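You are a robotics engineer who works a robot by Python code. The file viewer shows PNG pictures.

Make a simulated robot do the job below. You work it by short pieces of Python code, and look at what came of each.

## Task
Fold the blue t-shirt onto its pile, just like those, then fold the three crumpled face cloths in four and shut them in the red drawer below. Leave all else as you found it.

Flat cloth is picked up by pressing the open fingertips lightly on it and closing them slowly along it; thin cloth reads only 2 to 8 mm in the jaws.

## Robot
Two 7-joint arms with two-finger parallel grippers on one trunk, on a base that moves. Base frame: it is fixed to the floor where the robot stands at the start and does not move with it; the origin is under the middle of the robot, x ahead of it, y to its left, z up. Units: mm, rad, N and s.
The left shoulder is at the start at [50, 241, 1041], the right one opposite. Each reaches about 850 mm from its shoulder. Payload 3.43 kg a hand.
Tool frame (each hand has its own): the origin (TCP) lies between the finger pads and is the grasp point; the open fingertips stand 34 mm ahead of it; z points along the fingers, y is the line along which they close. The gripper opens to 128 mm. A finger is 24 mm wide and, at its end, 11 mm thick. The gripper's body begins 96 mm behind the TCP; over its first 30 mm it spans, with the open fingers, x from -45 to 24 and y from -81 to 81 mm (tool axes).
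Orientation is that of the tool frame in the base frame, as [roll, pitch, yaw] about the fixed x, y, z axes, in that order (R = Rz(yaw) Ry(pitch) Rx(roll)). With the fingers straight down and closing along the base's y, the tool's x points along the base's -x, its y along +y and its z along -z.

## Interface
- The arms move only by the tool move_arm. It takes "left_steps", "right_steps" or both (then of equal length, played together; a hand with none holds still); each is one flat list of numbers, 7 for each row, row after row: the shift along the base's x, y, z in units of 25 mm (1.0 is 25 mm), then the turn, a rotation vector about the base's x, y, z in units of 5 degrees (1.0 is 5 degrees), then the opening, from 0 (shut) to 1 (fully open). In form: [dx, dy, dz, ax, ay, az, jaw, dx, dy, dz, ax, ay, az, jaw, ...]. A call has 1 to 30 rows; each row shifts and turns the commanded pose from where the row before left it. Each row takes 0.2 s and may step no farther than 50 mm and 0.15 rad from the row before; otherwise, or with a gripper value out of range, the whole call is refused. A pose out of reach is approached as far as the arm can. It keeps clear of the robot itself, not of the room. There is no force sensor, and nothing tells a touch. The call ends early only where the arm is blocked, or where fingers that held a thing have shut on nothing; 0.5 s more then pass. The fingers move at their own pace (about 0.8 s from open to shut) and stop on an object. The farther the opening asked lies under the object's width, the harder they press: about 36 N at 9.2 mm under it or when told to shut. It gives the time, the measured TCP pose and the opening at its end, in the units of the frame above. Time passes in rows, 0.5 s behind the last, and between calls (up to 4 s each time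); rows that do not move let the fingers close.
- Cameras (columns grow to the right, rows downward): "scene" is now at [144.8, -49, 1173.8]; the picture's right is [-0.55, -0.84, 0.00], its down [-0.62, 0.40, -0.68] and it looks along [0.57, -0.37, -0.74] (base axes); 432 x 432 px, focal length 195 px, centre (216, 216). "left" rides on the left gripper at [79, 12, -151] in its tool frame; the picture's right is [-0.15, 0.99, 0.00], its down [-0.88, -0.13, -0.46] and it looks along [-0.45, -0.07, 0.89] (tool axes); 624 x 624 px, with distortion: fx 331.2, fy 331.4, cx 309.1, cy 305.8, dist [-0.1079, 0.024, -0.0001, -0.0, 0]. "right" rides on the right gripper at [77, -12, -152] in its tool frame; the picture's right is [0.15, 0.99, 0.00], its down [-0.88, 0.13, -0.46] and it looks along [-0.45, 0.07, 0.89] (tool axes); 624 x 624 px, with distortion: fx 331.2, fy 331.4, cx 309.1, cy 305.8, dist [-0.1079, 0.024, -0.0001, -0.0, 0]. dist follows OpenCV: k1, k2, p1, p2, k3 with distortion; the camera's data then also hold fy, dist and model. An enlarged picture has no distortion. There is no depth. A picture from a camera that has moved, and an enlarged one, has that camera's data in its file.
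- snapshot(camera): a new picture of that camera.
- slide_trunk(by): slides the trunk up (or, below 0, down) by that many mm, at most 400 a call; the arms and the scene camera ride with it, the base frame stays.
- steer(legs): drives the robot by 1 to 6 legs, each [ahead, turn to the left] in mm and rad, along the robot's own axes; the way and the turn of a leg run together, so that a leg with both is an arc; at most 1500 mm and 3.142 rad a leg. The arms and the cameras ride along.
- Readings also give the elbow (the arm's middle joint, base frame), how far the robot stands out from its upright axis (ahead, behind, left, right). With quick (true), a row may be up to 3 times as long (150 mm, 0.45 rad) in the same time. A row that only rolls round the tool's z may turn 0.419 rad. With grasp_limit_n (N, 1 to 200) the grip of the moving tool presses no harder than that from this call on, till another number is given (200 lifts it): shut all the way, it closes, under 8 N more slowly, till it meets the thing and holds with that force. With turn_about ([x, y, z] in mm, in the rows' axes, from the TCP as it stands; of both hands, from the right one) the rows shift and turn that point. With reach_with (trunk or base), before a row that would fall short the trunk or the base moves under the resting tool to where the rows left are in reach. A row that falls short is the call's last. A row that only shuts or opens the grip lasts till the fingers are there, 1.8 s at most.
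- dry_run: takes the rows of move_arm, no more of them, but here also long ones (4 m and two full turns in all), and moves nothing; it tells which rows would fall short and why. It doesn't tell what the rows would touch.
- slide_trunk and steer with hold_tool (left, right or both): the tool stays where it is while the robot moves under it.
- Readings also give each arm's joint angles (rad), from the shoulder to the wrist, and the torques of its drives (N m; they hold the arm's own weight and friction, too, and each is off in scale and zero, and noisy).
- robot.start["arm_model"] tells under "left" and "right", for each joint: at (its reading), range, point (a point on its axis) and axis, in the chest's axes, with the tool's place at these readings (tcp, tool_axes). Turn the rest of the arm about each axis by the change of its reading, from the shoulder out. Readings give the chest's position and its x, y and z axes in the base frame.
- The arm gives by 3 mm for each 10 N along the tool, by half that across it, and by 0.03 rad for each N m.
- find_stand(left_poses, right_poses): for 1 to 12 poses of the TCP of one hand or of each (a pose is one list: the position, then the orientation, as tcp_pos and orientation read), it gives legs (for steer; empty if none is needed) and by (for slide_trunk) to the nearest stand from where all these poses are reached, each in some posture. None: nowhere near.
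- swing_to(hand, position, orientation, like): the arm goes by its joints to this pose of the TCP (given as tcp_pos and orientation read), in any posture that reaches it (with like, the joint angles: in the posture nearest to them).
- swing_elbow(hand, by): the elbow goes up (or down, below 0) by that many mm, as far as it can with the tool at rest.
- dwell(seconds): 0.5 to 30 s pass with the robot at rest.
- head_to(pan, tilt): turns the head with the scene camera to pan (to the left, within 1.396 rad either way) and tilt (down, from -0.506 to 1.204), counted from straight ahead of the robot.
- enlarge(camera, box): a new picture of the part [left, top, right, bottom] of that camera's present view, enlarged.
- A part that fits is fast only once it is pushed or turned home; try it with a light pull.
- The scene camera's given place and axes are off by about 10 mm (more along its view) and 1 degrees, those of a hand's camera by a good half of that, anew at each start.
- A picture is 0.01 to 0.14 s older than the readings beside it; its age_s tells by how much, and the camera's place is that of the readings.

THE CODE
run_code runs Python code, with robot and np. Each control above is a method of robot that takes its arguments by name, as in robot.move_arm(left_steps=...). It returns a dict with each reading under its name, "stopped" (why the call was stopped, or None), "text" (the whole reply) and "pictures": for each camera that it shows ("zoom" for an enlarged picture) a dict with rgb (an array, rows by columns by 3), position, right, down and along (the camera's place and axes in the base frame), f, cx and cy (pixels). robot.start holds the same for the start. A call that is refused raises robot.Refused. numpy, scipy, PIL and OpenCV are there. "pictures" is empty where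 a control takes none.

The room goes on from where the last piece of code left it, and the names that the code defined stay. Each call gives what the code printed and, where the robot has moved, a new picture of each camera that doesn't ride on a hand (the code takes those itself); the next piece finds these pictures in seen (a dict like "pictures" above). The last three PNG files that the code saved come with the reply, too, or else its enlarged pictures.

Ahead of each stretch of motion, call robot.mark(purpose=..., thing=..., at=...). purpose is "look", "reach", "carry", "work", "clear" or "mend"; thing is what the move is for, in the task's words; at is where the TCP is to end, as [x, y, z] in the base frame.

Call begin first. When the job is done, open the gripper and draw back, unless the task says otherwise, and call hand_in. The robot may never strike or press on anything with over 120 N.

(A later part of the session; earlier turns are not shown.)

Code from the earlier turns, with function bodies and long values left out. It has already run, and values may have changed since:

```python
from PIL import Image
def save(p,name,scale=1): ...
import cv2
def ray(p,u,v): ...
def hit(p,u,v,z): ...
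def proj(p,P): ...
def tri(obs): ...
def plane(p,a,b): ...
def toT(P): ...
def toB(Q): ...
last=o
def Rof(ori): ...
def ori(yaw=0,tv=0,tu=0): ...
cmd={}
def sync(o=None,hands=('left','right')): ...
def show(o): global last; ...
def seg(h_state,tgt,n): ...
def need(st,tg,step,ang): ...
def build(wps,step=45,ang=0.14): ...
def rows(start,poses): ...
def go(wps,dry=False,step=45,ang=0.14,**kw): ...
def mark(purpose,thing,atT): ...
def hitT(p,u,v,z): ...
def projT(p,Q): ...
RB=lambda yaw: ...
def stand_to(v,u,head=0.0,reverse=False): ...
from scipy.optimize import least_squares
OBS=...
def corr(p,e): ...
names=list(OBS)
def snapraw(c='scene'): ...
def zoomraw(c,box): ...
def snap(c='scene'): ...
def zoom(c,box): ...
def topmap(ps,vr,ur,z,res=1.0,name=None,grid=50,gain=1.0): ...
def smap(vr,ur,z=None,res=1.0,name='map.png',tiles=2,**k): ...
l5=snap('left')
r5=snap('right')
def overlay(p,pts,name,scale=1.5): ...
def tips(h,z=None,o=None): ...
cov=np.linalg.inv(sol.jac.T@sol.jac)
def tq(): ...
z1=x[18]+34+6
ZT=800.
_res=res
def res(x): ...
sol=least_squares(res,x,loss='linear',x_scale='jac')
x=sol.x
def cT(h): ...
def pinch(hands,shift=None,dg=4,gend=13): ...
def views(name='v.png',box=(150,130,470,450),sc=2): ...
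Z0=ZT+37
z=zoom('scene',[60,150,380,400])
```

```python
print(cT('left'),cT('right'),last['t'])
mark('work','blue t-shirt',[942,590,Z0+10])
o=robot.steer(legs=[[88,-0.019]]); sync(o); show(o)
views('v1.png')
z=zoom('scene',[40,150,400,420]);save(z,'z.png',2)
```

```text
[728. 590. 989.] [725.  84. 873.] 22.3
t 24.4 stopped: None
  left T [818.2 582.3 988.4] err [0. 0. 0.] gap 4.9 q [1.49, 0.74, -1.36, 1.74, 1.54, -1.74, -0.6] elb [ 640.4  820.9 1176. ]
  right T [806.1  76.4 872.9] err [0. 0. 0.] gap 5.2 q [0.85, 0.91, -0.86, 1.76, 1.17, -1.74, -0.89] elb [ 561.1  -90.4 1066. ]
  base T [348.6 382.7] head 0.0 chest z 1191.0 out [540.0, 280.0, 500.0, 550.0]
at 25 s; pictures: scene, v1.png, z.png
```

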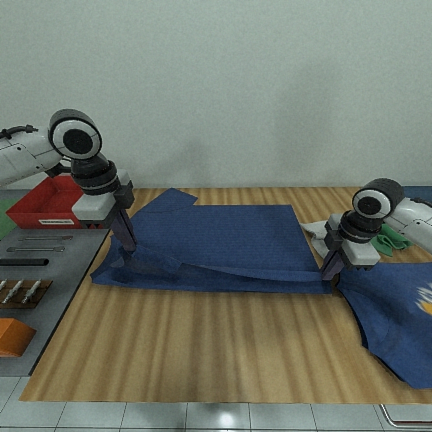

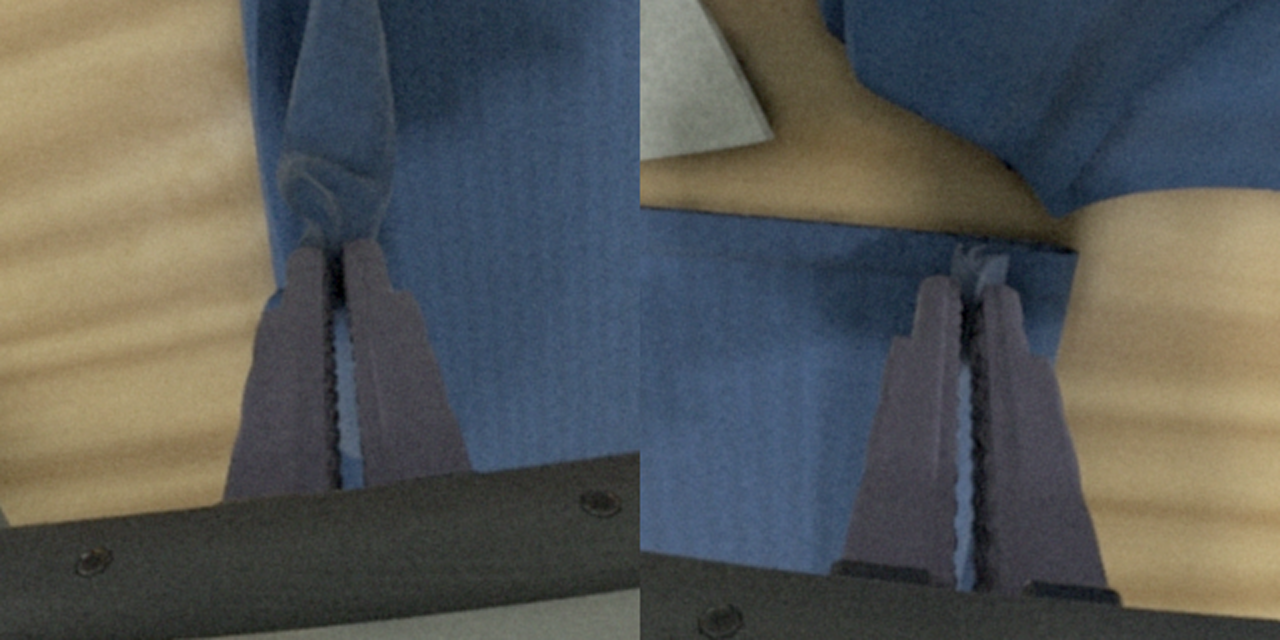

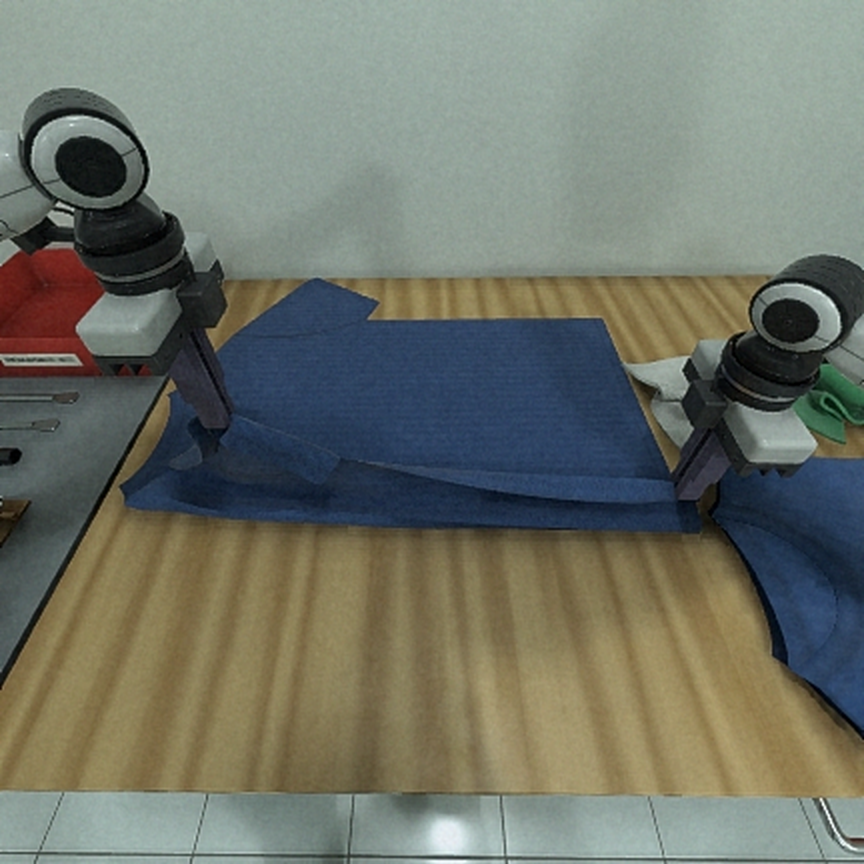

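```python
w=[dict(left=([875,588,Z0+112],ori(-90),0),right=([815,81,Z0+28],ori(90,-8),0)),
   dict(left=([918,590,Z0+60],ori(-90,-3),0),right=([823,84,Z0+18],ori(90,-16),0)),
   dict(left=([943,590,Z0+12],ori(-90,-6),0),right=([842,84,Z0+9],ori(90,-22),0))]
o=go(w,dry=True)
if o.get('every row is in reach',True) and 'every row' in o['text']:
    o=go(w,step=25)
    views('v1.png')
    ps=smap((700,1330),(0,820),res=0.8,gain=1.5)
```

```text
6 rows every row is in reach
at 26 s; pictures: scene
```

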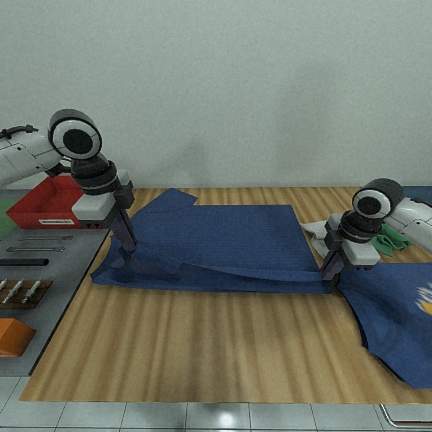

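```python
def ok(w,**k): return 'every row is in reach' in go(w,dry=True,**k)['text']
o=go(w,step=25)
views('v1.png')
ps=smap((700,1330),(0,820),res=0.8,gain=1.5)
```

```text
t 28.5 stopped: None
  left T [942.7 589.9 849.6] err [-0.3 -0.1  0.6] gap 4.9 q [1.33, 0.32, -1.44, 0.78, 1.42, -1.54, -1.12] elb [ 691.6  704.7 1123. ]
  right T [841.8  83.6 846.7] err [-0.2 -0.4  0.7] gap 5.2 q [1.12, 0.59, -1.11, 1.05, 1.3, -1.9, -1.17] elb [ 645.  -13. 1081.]
  base T [349.  382.8] head 0.0 chest z 1191.7 out [670.0, 280.0, 380.0, 470.0]
at 29 s; pictures: scene, v1.png, map.png
```

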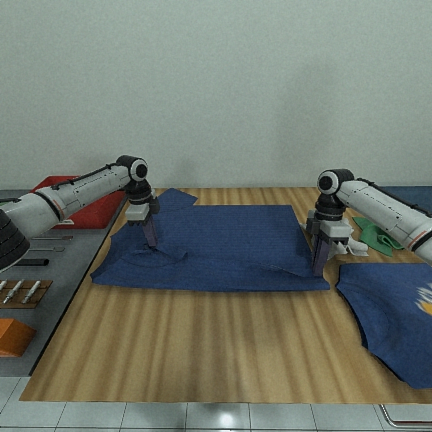

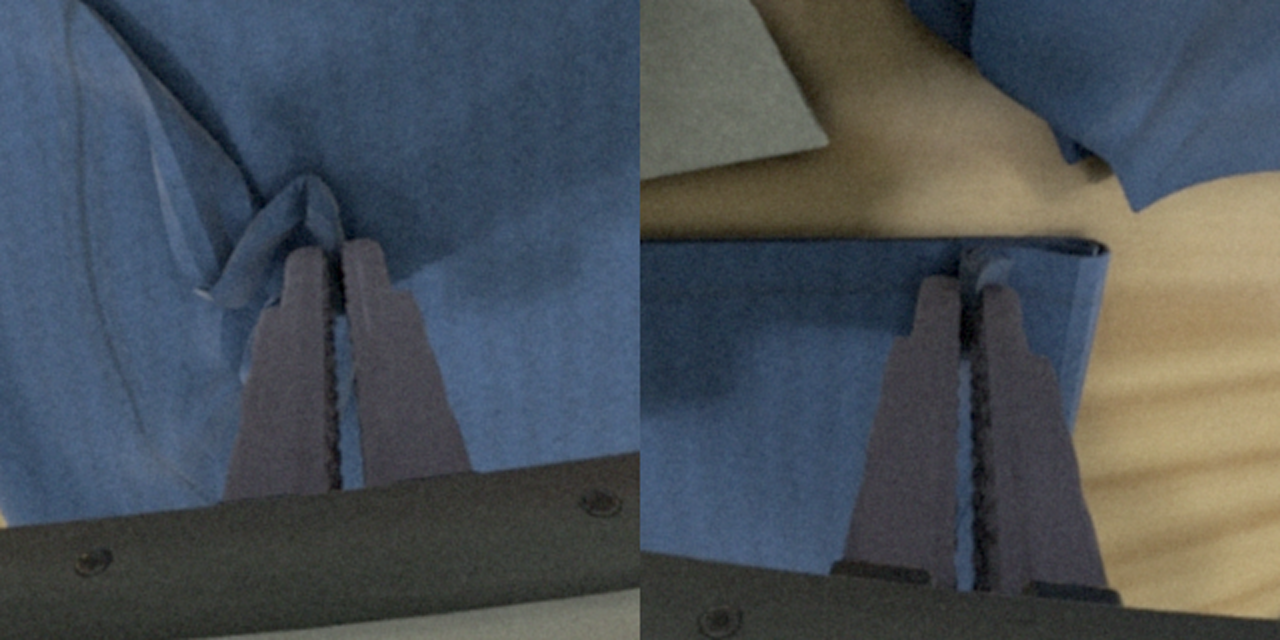

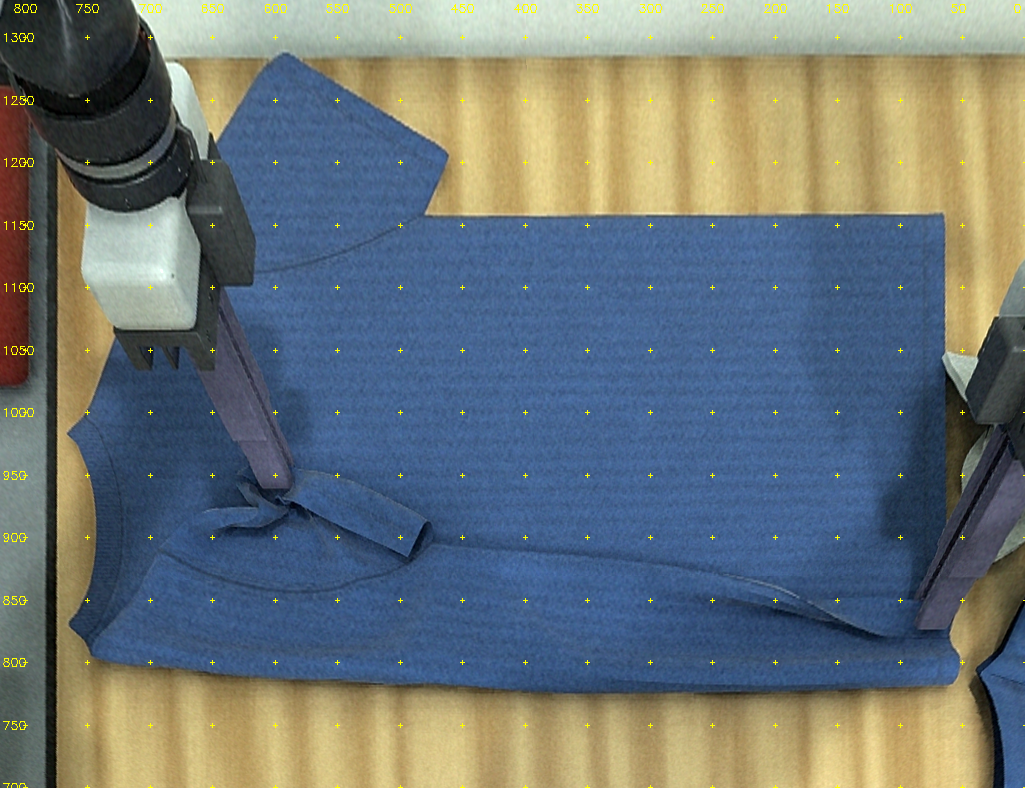

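```python
mark('mend','blue t-shirt',[918,598,Z0+10])
w=[dict(left=([880,594,Z0+85],ori(-90),0),right=([826,85,Z0+18],ori(90,-18),0)),
   dict(left=([800,598,Z0+135],None,0),right=([800,86,Z0+26],ori(90,-14),0)),
   dict(left=([745,600,Z0+140],None,0),right=([790,86,Z0+26],ori(90,-14),0)),
   dict(left=([775,600,Z0+95],None,0),right=([795,86,Z0+20],ori(90,-16),0)),
   dict(left=([840,600,Z0+50],ori(-90,-5),0),right=([808,85,Z0+14],ori(90,-22),0)),
   dict(left=([918,598,Z0+12],ori(-90,-12),0),right=([822,84,Z0+7],ori(90,-28),0))]
if ok(w):
    o=go(w,step=28)
    views('v1.png')
    ps=smap((700,1330),(0,820),res=0.8,gain=1.5)
```

```text
14 rows every row is in reach
t 33.3 stopped: None
  left T [917.7 597.8 849. ] err [-0.3 -0.2  0. ] gap 4.9 q [1.34, 0.33, -1.46, 0.78, 1.48, -1.63, -1.13] elb [ 691.3  707.8 1123. ]
  right T [822.2  83.1 844.1] err [ 0.2 -0.9  0.1] gap 5.0 q [1.18, 0.59, -1.27, 1.0, 1.44, -1.91, -1.16] elb [ 650.9  -11.5 1092. ]
  base T [349.  382.8] head 0.0 chest z 1190.5 out [670.0, 280.0, 380.0, 460.0]
at 34 s; pictures: scene, v1.png, map.png
```

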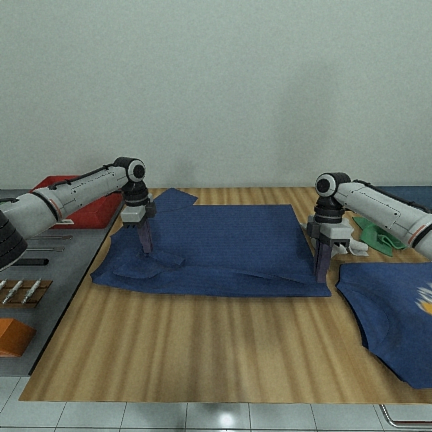

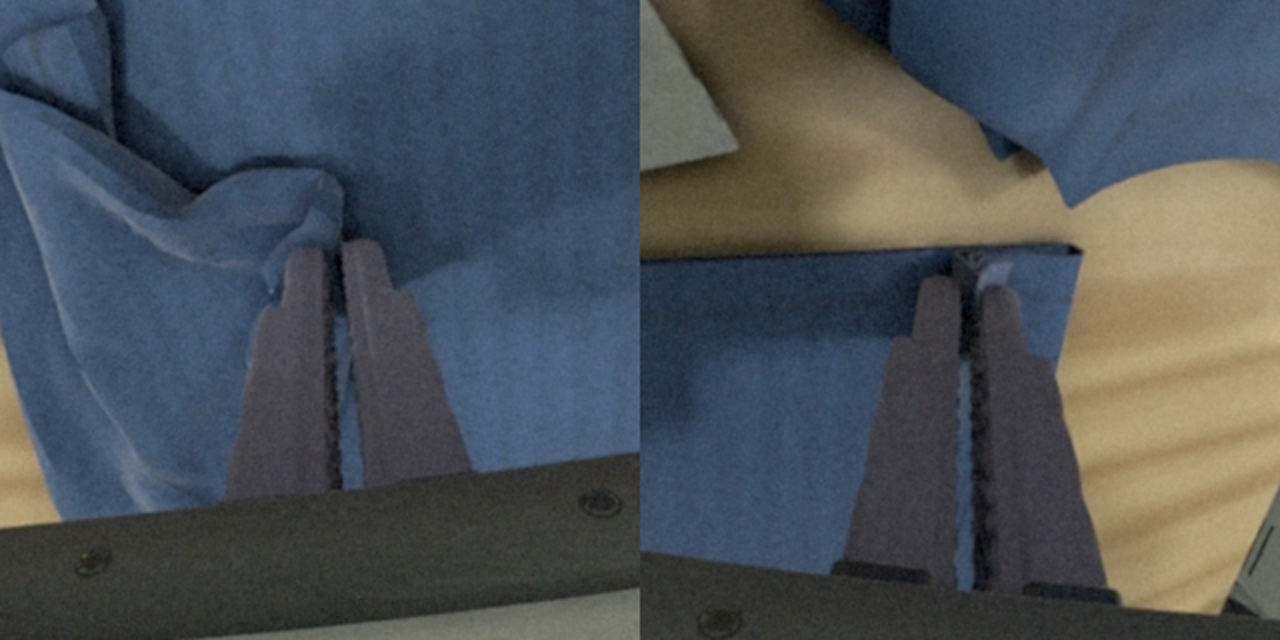

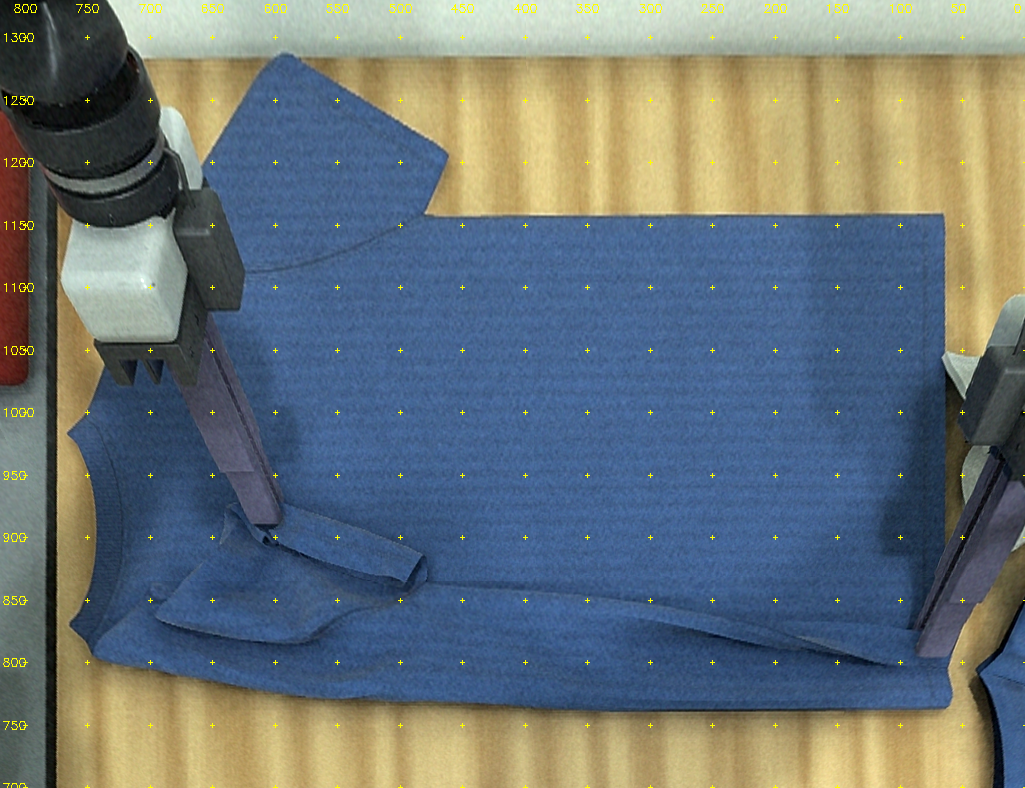

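```python
mark('mend','blue t-shirt',[930,596,Z0+10])
w=[dict(left=([870,598,Z0+105],ori(-90),0),right=([808,85,Z0+22],ori(90,-18),0)),
   dict(left=([770,598,Z0+160],None,0),right=([770,86,Z0+36],ori(90,-8),0)),
   dict(left=([690,596,Z0+140],None,0),right=([745,86,Z0+34],ori(90),0)),
   dict(left=([640,594,Z0+85],None,0),right=([735,86,Z0+28],ori(90),0))]
if ok(w):
    o=go(w,step=30)
    views('v1.png')
    ps=smap((560,1330),(0,820),res=0.8,gain=1.5)
```

```text
10 rows every row is in reach
t 37.1 stopped: None
  left T [638.6 593.8 921.8] err [-1.4 -0.2 -0.2] gap 4.9 q [1.31, 1.05, -1.43, 2.45, 1.42, -1.62, -0.18] elb [ 565.2  885.  1148. ]
  right T [734.8  85.5 865.2] err [-0.2 -0.5  0.2] gap 5.0 q [0.96, 1.14, -1.16, 2.05, 1.29, -1.55, -0.71] elb [ 525.1 -130.3 1113. ]
  base T [349.  382.8] head 0.0 chest z 1189.6 out [450.0, 280.0, 560.0, 580.0]
at 38 s; pictures: scene, v1.png, map.png
```

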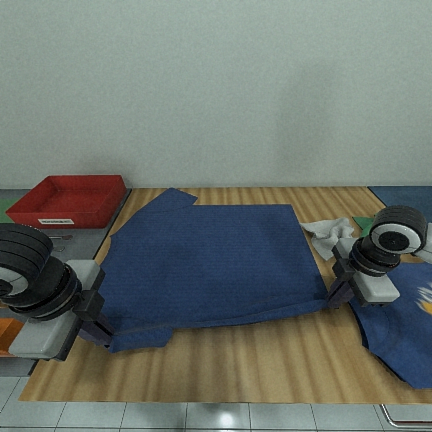

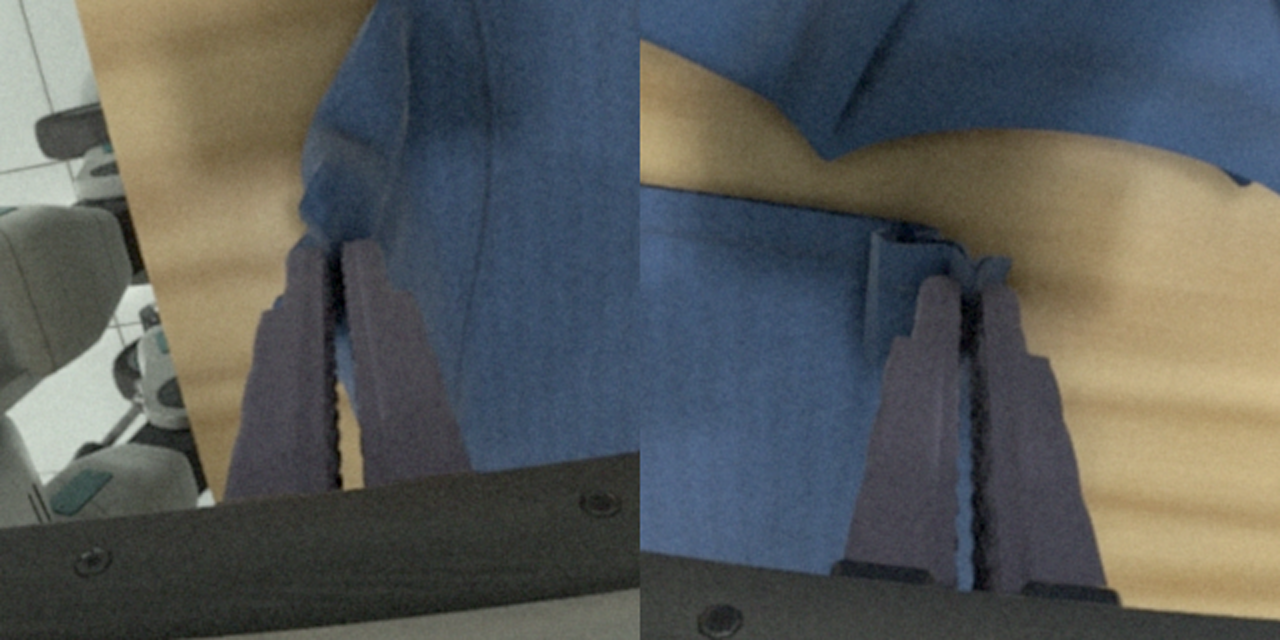

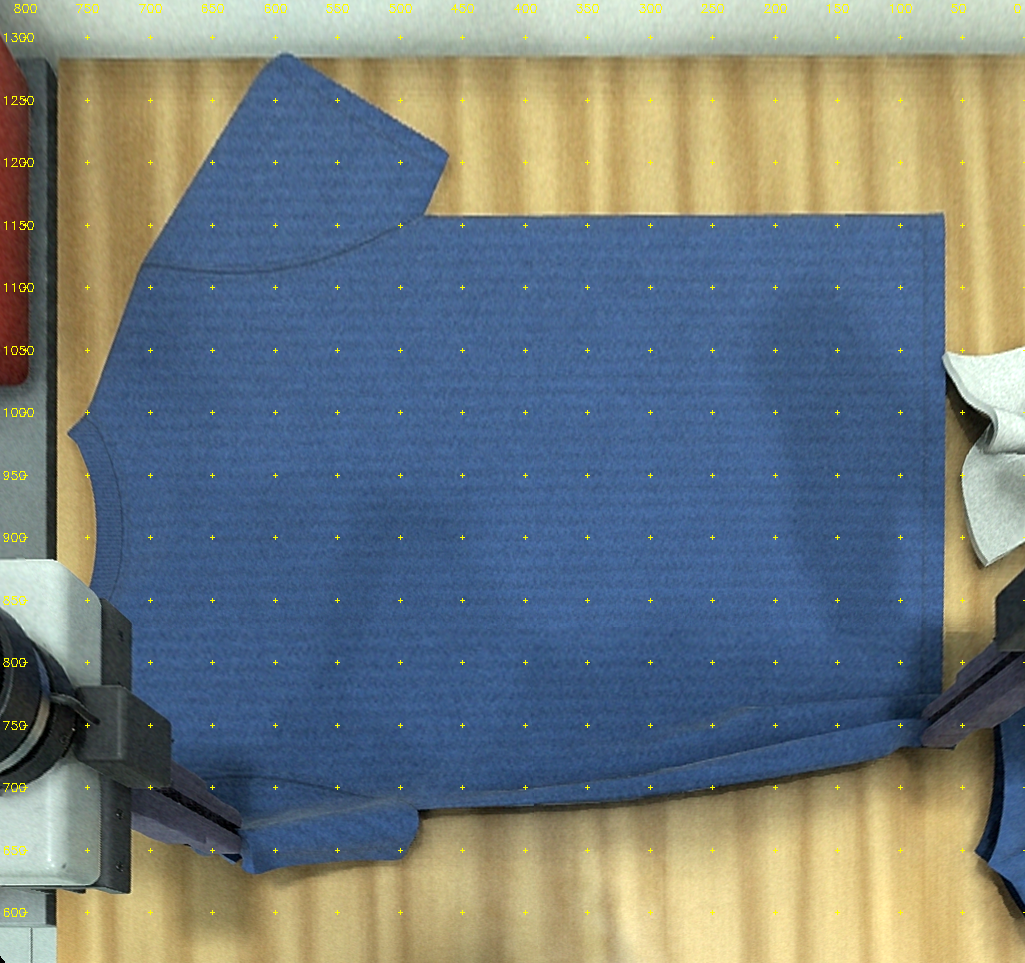

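```python
mark('work','blue t-shirt',[930,596,Z0+10])
w=[dict(left=([720,596,Z0+88],None,0),right=([760,86,Z0+30],ori(90,-6),0)),
   dict(left=([820,597,Z0+85],None,0),right=([790,86,Z0+26],ori(90,-14),0)),
   dict(left=([895,597,Z0+58],ori(-90,-5),0),right=([812,85,Z0+18],ori(90,-22),0)),
   dict(left=([935,596,Z0+14],ori(-90,-8),0),right=([828,84,Z0+7],ori(90,-28),0))]
if ok(w):
    o=go(w,step=28)
    views('v1.png')
    ps=smap((700,1330),(0,820),res=0.8,gain=1.5)
```

```text
9 rows every row is in reach
t 41.0 stopped: None
  left T [934.8 595.7 850.7] err [-0.2 -0.3 -0.3] gap 4.9 q [1.34, 0.32, -1.46, 0.77, 1.46, -1.57, -1.13] elb [ 692.5  705.1 1126. ]
  right T [828.1  83.4 844.4] err [ 0.1 -0.6  0.4] gap 5.0 q [1.17, 0.56, -1.25, 0.97, 1.42, -1.92, -1.18] elb [ 653.9   -5.9 1092. ]
  base T [349.  382.8] head 0.0 chest z 1191.8 out [670.0, 280.0, 380.0, 460.0]
at 41 s; pictures: scene, v1.png, map.png
```

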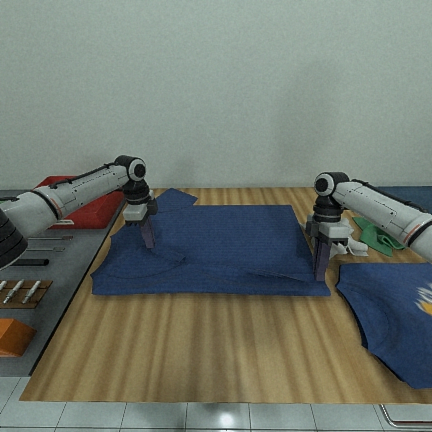

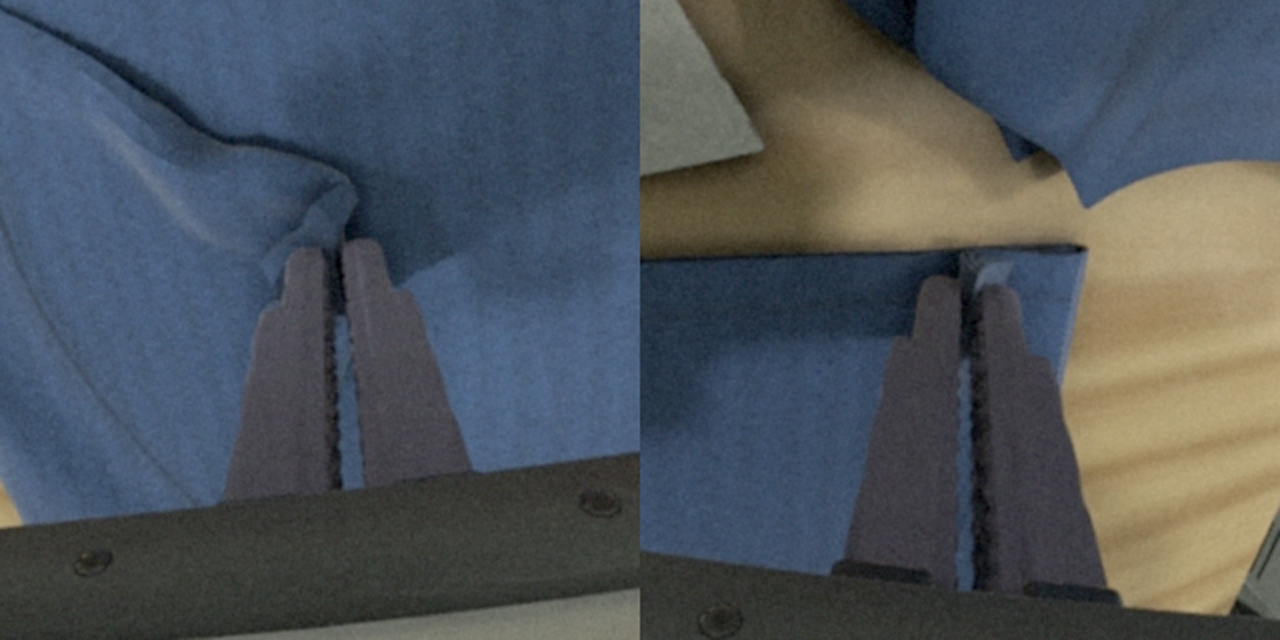

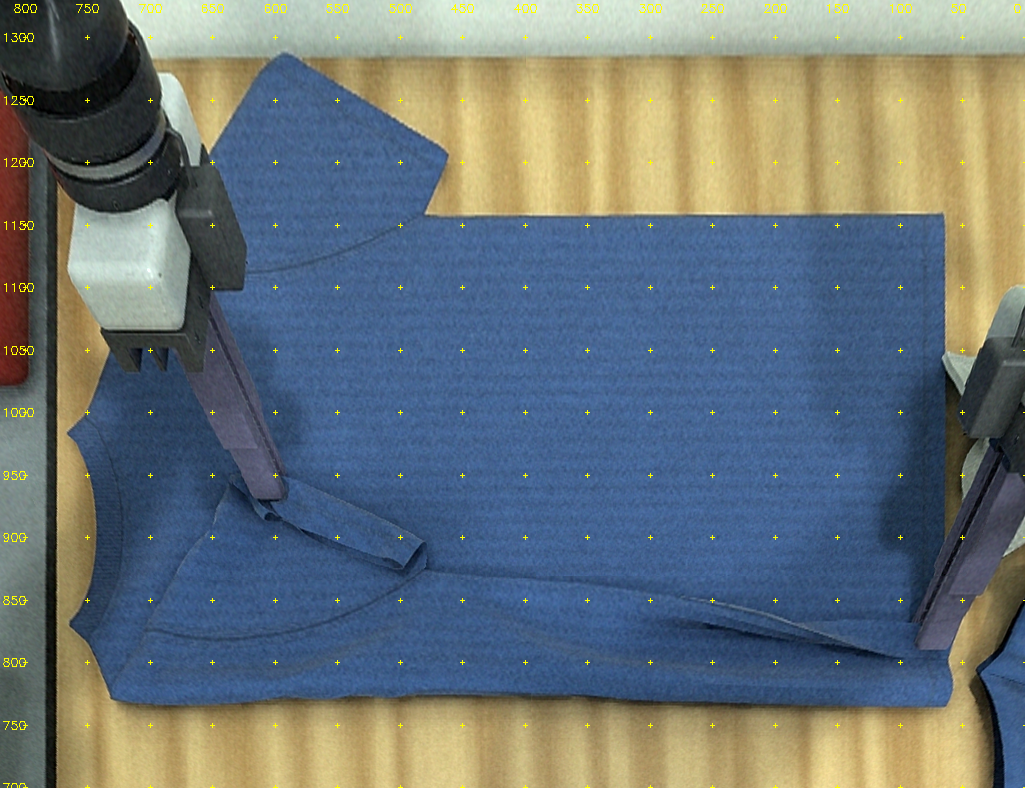

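```python
mark('clear','blue t-shirt',[950,596,Z0+10])
o=go([dict(left=([948,596,Z0+10],None,45),right=([842,84,Z0+14],None,45),n=3)])
views('v1.png')
ps=smap((740,1060),(20,780),res=0.6,gain=1.5)
```

```text
t 42.5 stopped: None
  left T [947.7 596.1 847.6] err [-0.3  0.1  0.6] gap 44.9 q [1.35, 0.26, -1.46, 0.63, 1.45, -1.56, -1.2] elb [ 696.9  685.1 1127. ]
  right T [842.1  83.4 850.6] err [ 0.1 -0.6 -0.4] gap 45.0 q [1.21, 0.51, -1.25, 0.85, 1.4, -1.93, -1.24] elb [ 664.5    9.7 1098. ]
  base T [349.  382.8] head 0.0 chest z 1191.8 out [680.0, 280.0, 360.0, 440.0]
at 43 s; pictures: scene, v1.png, map.png
```

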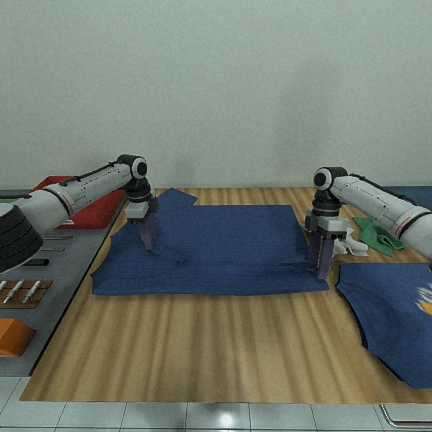

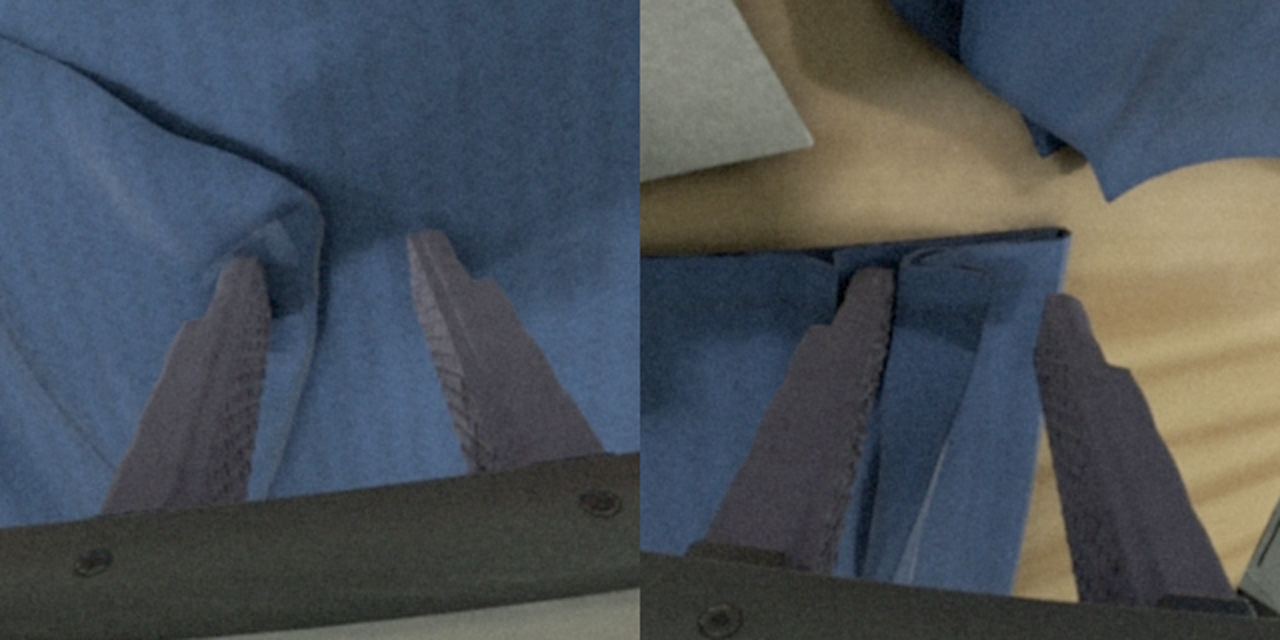

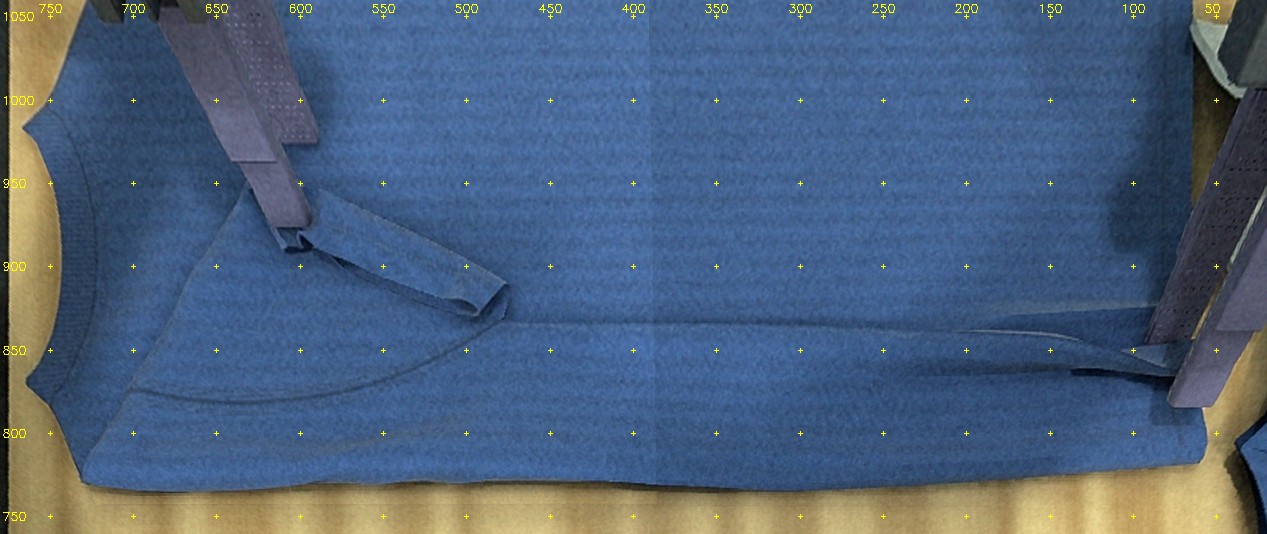

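```python
w=[dict(left=([946,596,ZT+34+10],ori(-90,3),40),right=([845,84,ZT+34+15],ori(90,-5),40)),
   dict(left=([990,596,ZT+34+11],ori(-90,10),None),right=([885,84,ZT+34+13],ori(90,5),None)),
   dict(left=([1010,596,ZT+34+30],ori(-90,14),None),right=([900,84,ZT+34+25],ori(90,5),None)),
   dict(left=([960,630,ZT+34+90],ori(-90,5),None),right=([880,95,ZT+34+80],ori(90,0),None))]
if ok(w):
    o=go(w,step=18)
    views('v1.png')
    ps=smap((740,1060),(20,780),res=0.6,gain=1.5)
```

```text
8 rows every row is in reach
t 45.8 stopped: None
  left T [959.5 631.  924.3] err [-0.5  1.   0.3] gap 39.8 q [1.44, 0.55, -1.42, 1.1, 1.39, -1.51, -1.02] elb [ 672.4  770.5 1158. ]
  right T [880.5  94.2 914.2] err [ 0.5 -0.8  0.2] gap 40.0 q [1.22, 0.77, -1.17, 1.44, 1.31, -1.69, -0.97] elb [ 623.9  -59.5 1119. ]
  base T [349.  382.7] head 0.0 chest z 1191.7 out [670.0, 280.0, 450.0, 520.0]
at 46 s; pictures: scene, v1.png, map.png
```

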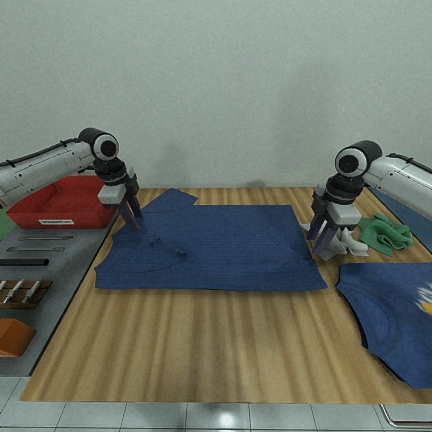

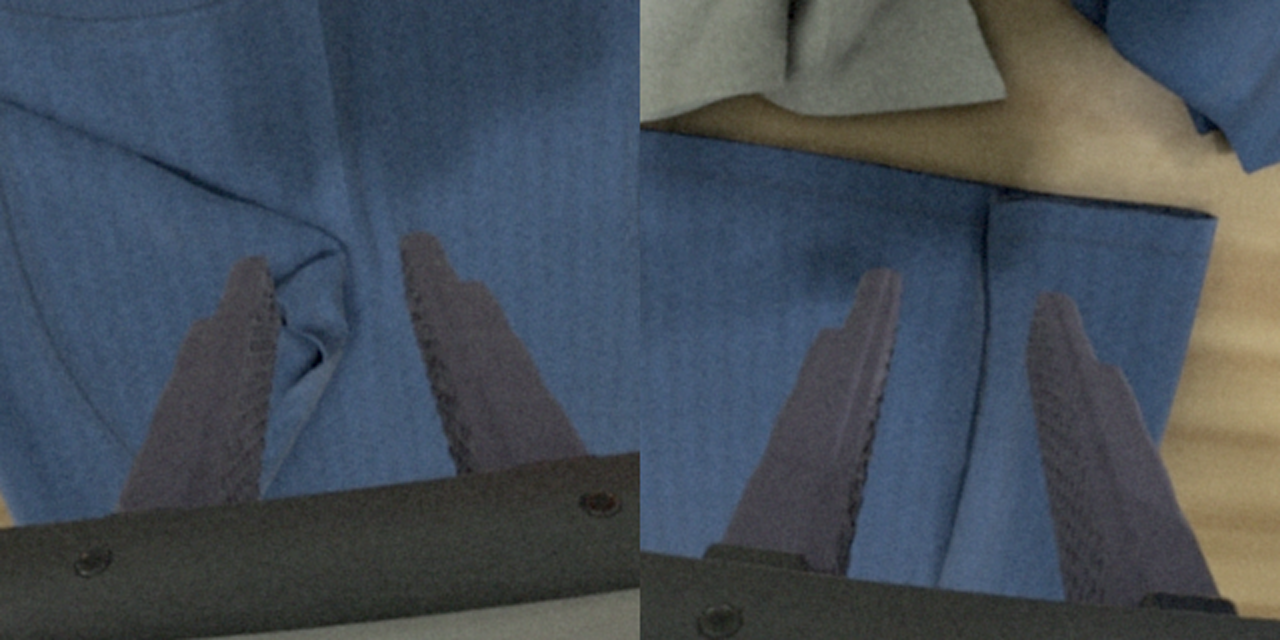

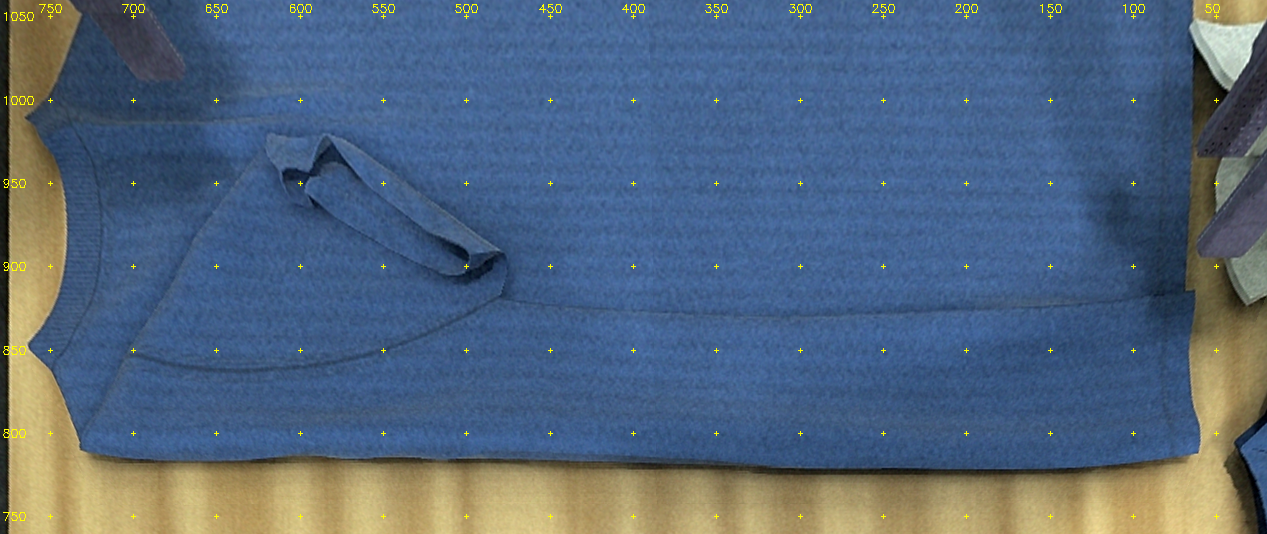

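```python
mark('reach','blue t-shirt',[812,680,838])
w=[dict(left=([825,675,ZT+34+35],ori(-90),20),right=([820,112,ZT+34+35],ori(90),20)),
   dict(left=([812,680,ZT+34+14],None,None),right=([810,115,ZT+34+14],None,None)),
   dict(left=([812,680,ZT+34+3.5],None,None),right=([810,115,ZT+34+3.5],None,None),n=2)]
o=go(w,step=35);tq()
w=[dict(left=([604,680,ZT+34+3.5],None,None),right=([606,118,ZT+34+3.5],None,None))]
ok(w)
views('v1.png')
```

```text
t 47.9 stopped: None
  left T [811.8 679.9 839.1] err [-0.2 -0.1  1.6] gap 19.9 q [1.25, 0.96, -1.52, 1.7, 1.36, -1.4, -0.81] elb [ 584.9  867.5 1131. ]
  right T [810.2 113.7 839.7] err [ 0.2 -1.3  2.2] gap 20.0 q [1.05, 0.89, -1.24, 1.72, 1.24, -1.54, -0.78] elb [ 586.   -84.9 1092. ]
  base T [349.  382.8] head 0.0 chest z 1190.6 out [530.0, 280.0, 550.0, 540.0]
   tq [10.5, 2.68, 4.81, 0.84] [9.47, 1.8, 5.08, 1.53]
5 rows every row is in reach
at 48 s; pictures: scene, v1.png
```

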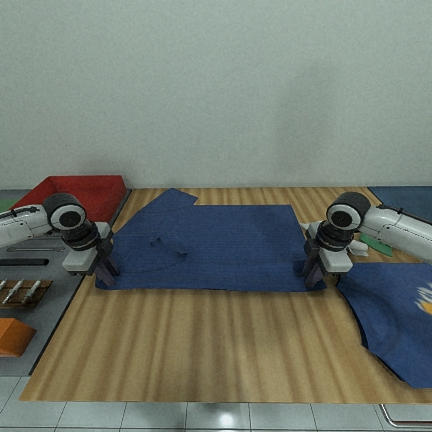

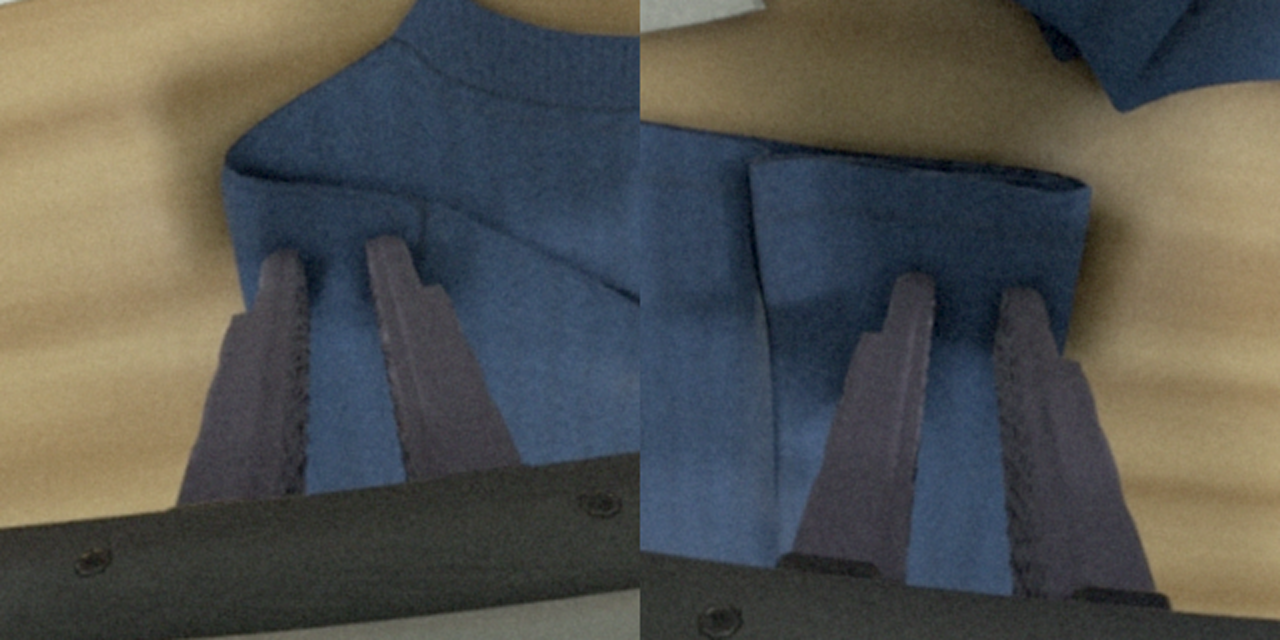

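```python
mark('work','blue t-shirt',[604,680,837])
o=go([dict(left=([712,680,ZT+34+3],None,None),right=([712,117,ZT+34+3.3],None,None))],step=20)
views('v1.png')
ps=smap((540,1300),(0,820),res=0.8,gain=1.5)
```

```text
t 49.4 stopped: None
  left T [713.  679.2 838.8] err [ 1.  -0.8  1.8] gap 19.8 q [1.18, 1.18, -1.52, 2.1, 1.27, -1.37, -0.63] elb [ 524.5  905.3 1139. ]
  right T [713.5 115.7 839.7] err [ 1.5 -1.3  2.4] gap 19.9 q [0.93, 1.1, -1.24, 2.12, 1.2, -1.5, -0.58] elb [ 531.7 -123.  1101. ]
  base T [349.  382.8] head 0.0 chest z 1190.4 out [430.0, 280.0, 580.0, 580.0]
at 50 s; pictures: scene, v1.png, map.png
```

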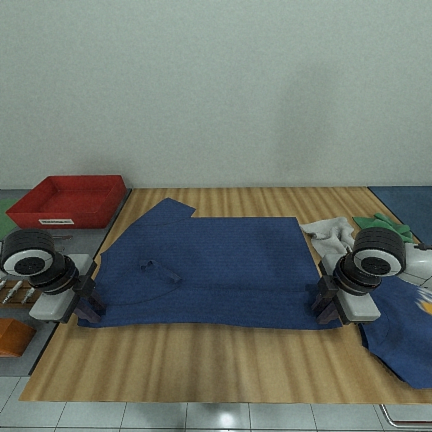

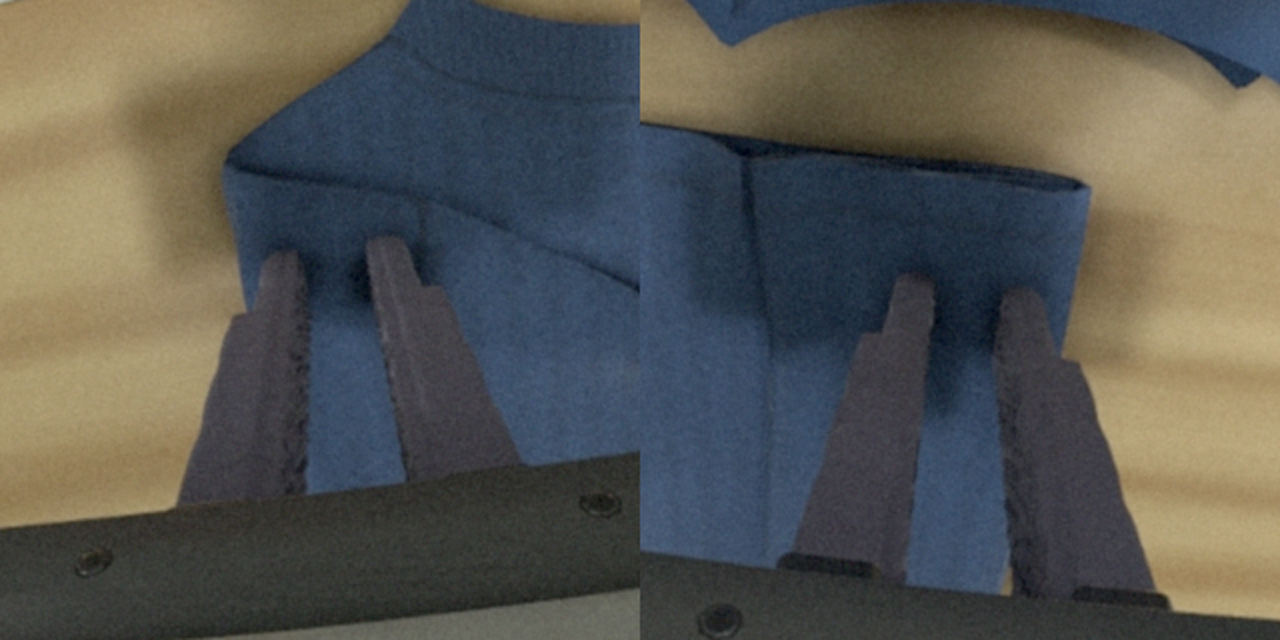

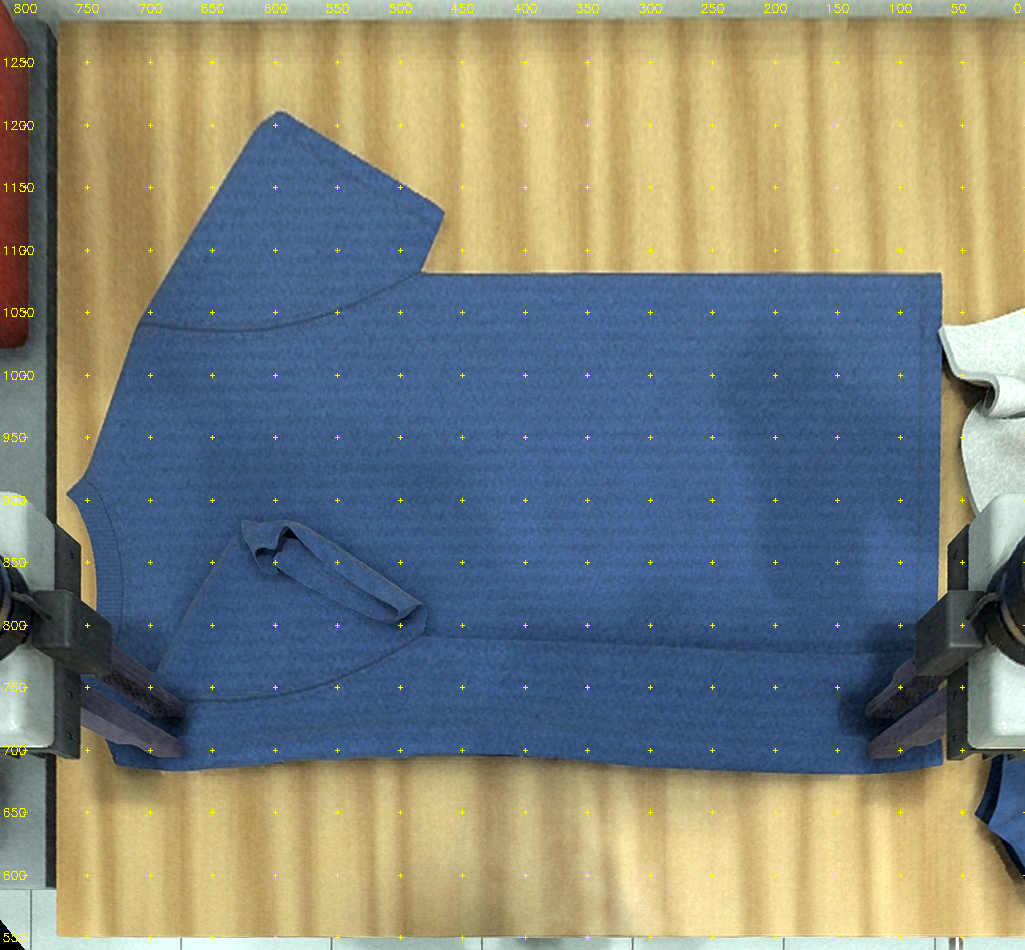

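```python
o=go([dict(left=([596,680,ZT+34+3],None,None),right=([597,119,ZT+34+3.3],None,None))],step=22)
l6=snap('left');r6=snap('right')
mark('reach','blue t-shirt',[1070,592,860])
o=go([dict(left=([602,680,ZT+34+22],None,None),right=([603,119,ZT+34+22],None,None)),
      dict(left=([790,740,ZT+34+80],None,34),right=([790,40,ZT+34+90],None,34))],step=40)
save(l6,'l.png',1.3);save(r6,'r.png',1.3)
ps=smap((520,1150),(0,820),res=0.8,gain=1.5)
```

```text
t 51.1 stopped: None
  left T [596.5 679.4 838.7] err [ 0.5 -0.6  1.7] gap 19.8 q [1.04, 1.43, -1.58, 2.49, 1.09, -1.32, -0.45] elb [ 453.6  929.8 1158. ]
  right T [598.2 117.9 839.4] err [ 1.2 -1.1  2.1] gap 19.9 q [0.78, 1.32, -1.29, 2.5, 1.06, -1.43, -0.37] elb [ 472.2 -151.5 1125. ]
  base T [349.  382.8] head 0.0 chest z 1190.4 out [310.0, 280.0, 600.0, 600.0]
t 53.5 stopped: None
  left T [789.  739.9 914.2] err [-1.  -0.1  0.2] gap 33.8 q [1.34, 1.16, -1.42, 1.81, 1.47, -1.54, -0.93] elb [ 536.5  902.9 1162. ]
  right T [789.9  38.9 923.7] err [-0.1 -1.1 -0.3] gap 33.8 q [1.1, 1.12, -1.08, 1.82, 1.39, -1.68, -0.92] elb [ 541.  -126.6 1131. ]
  base T [349.  382.8] head 0.0 chest z 1191.6 out [500.0, 280.0, 580.0, 580.0]
at 54 s; pictures: scene, l.png, r.png, map.png
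```

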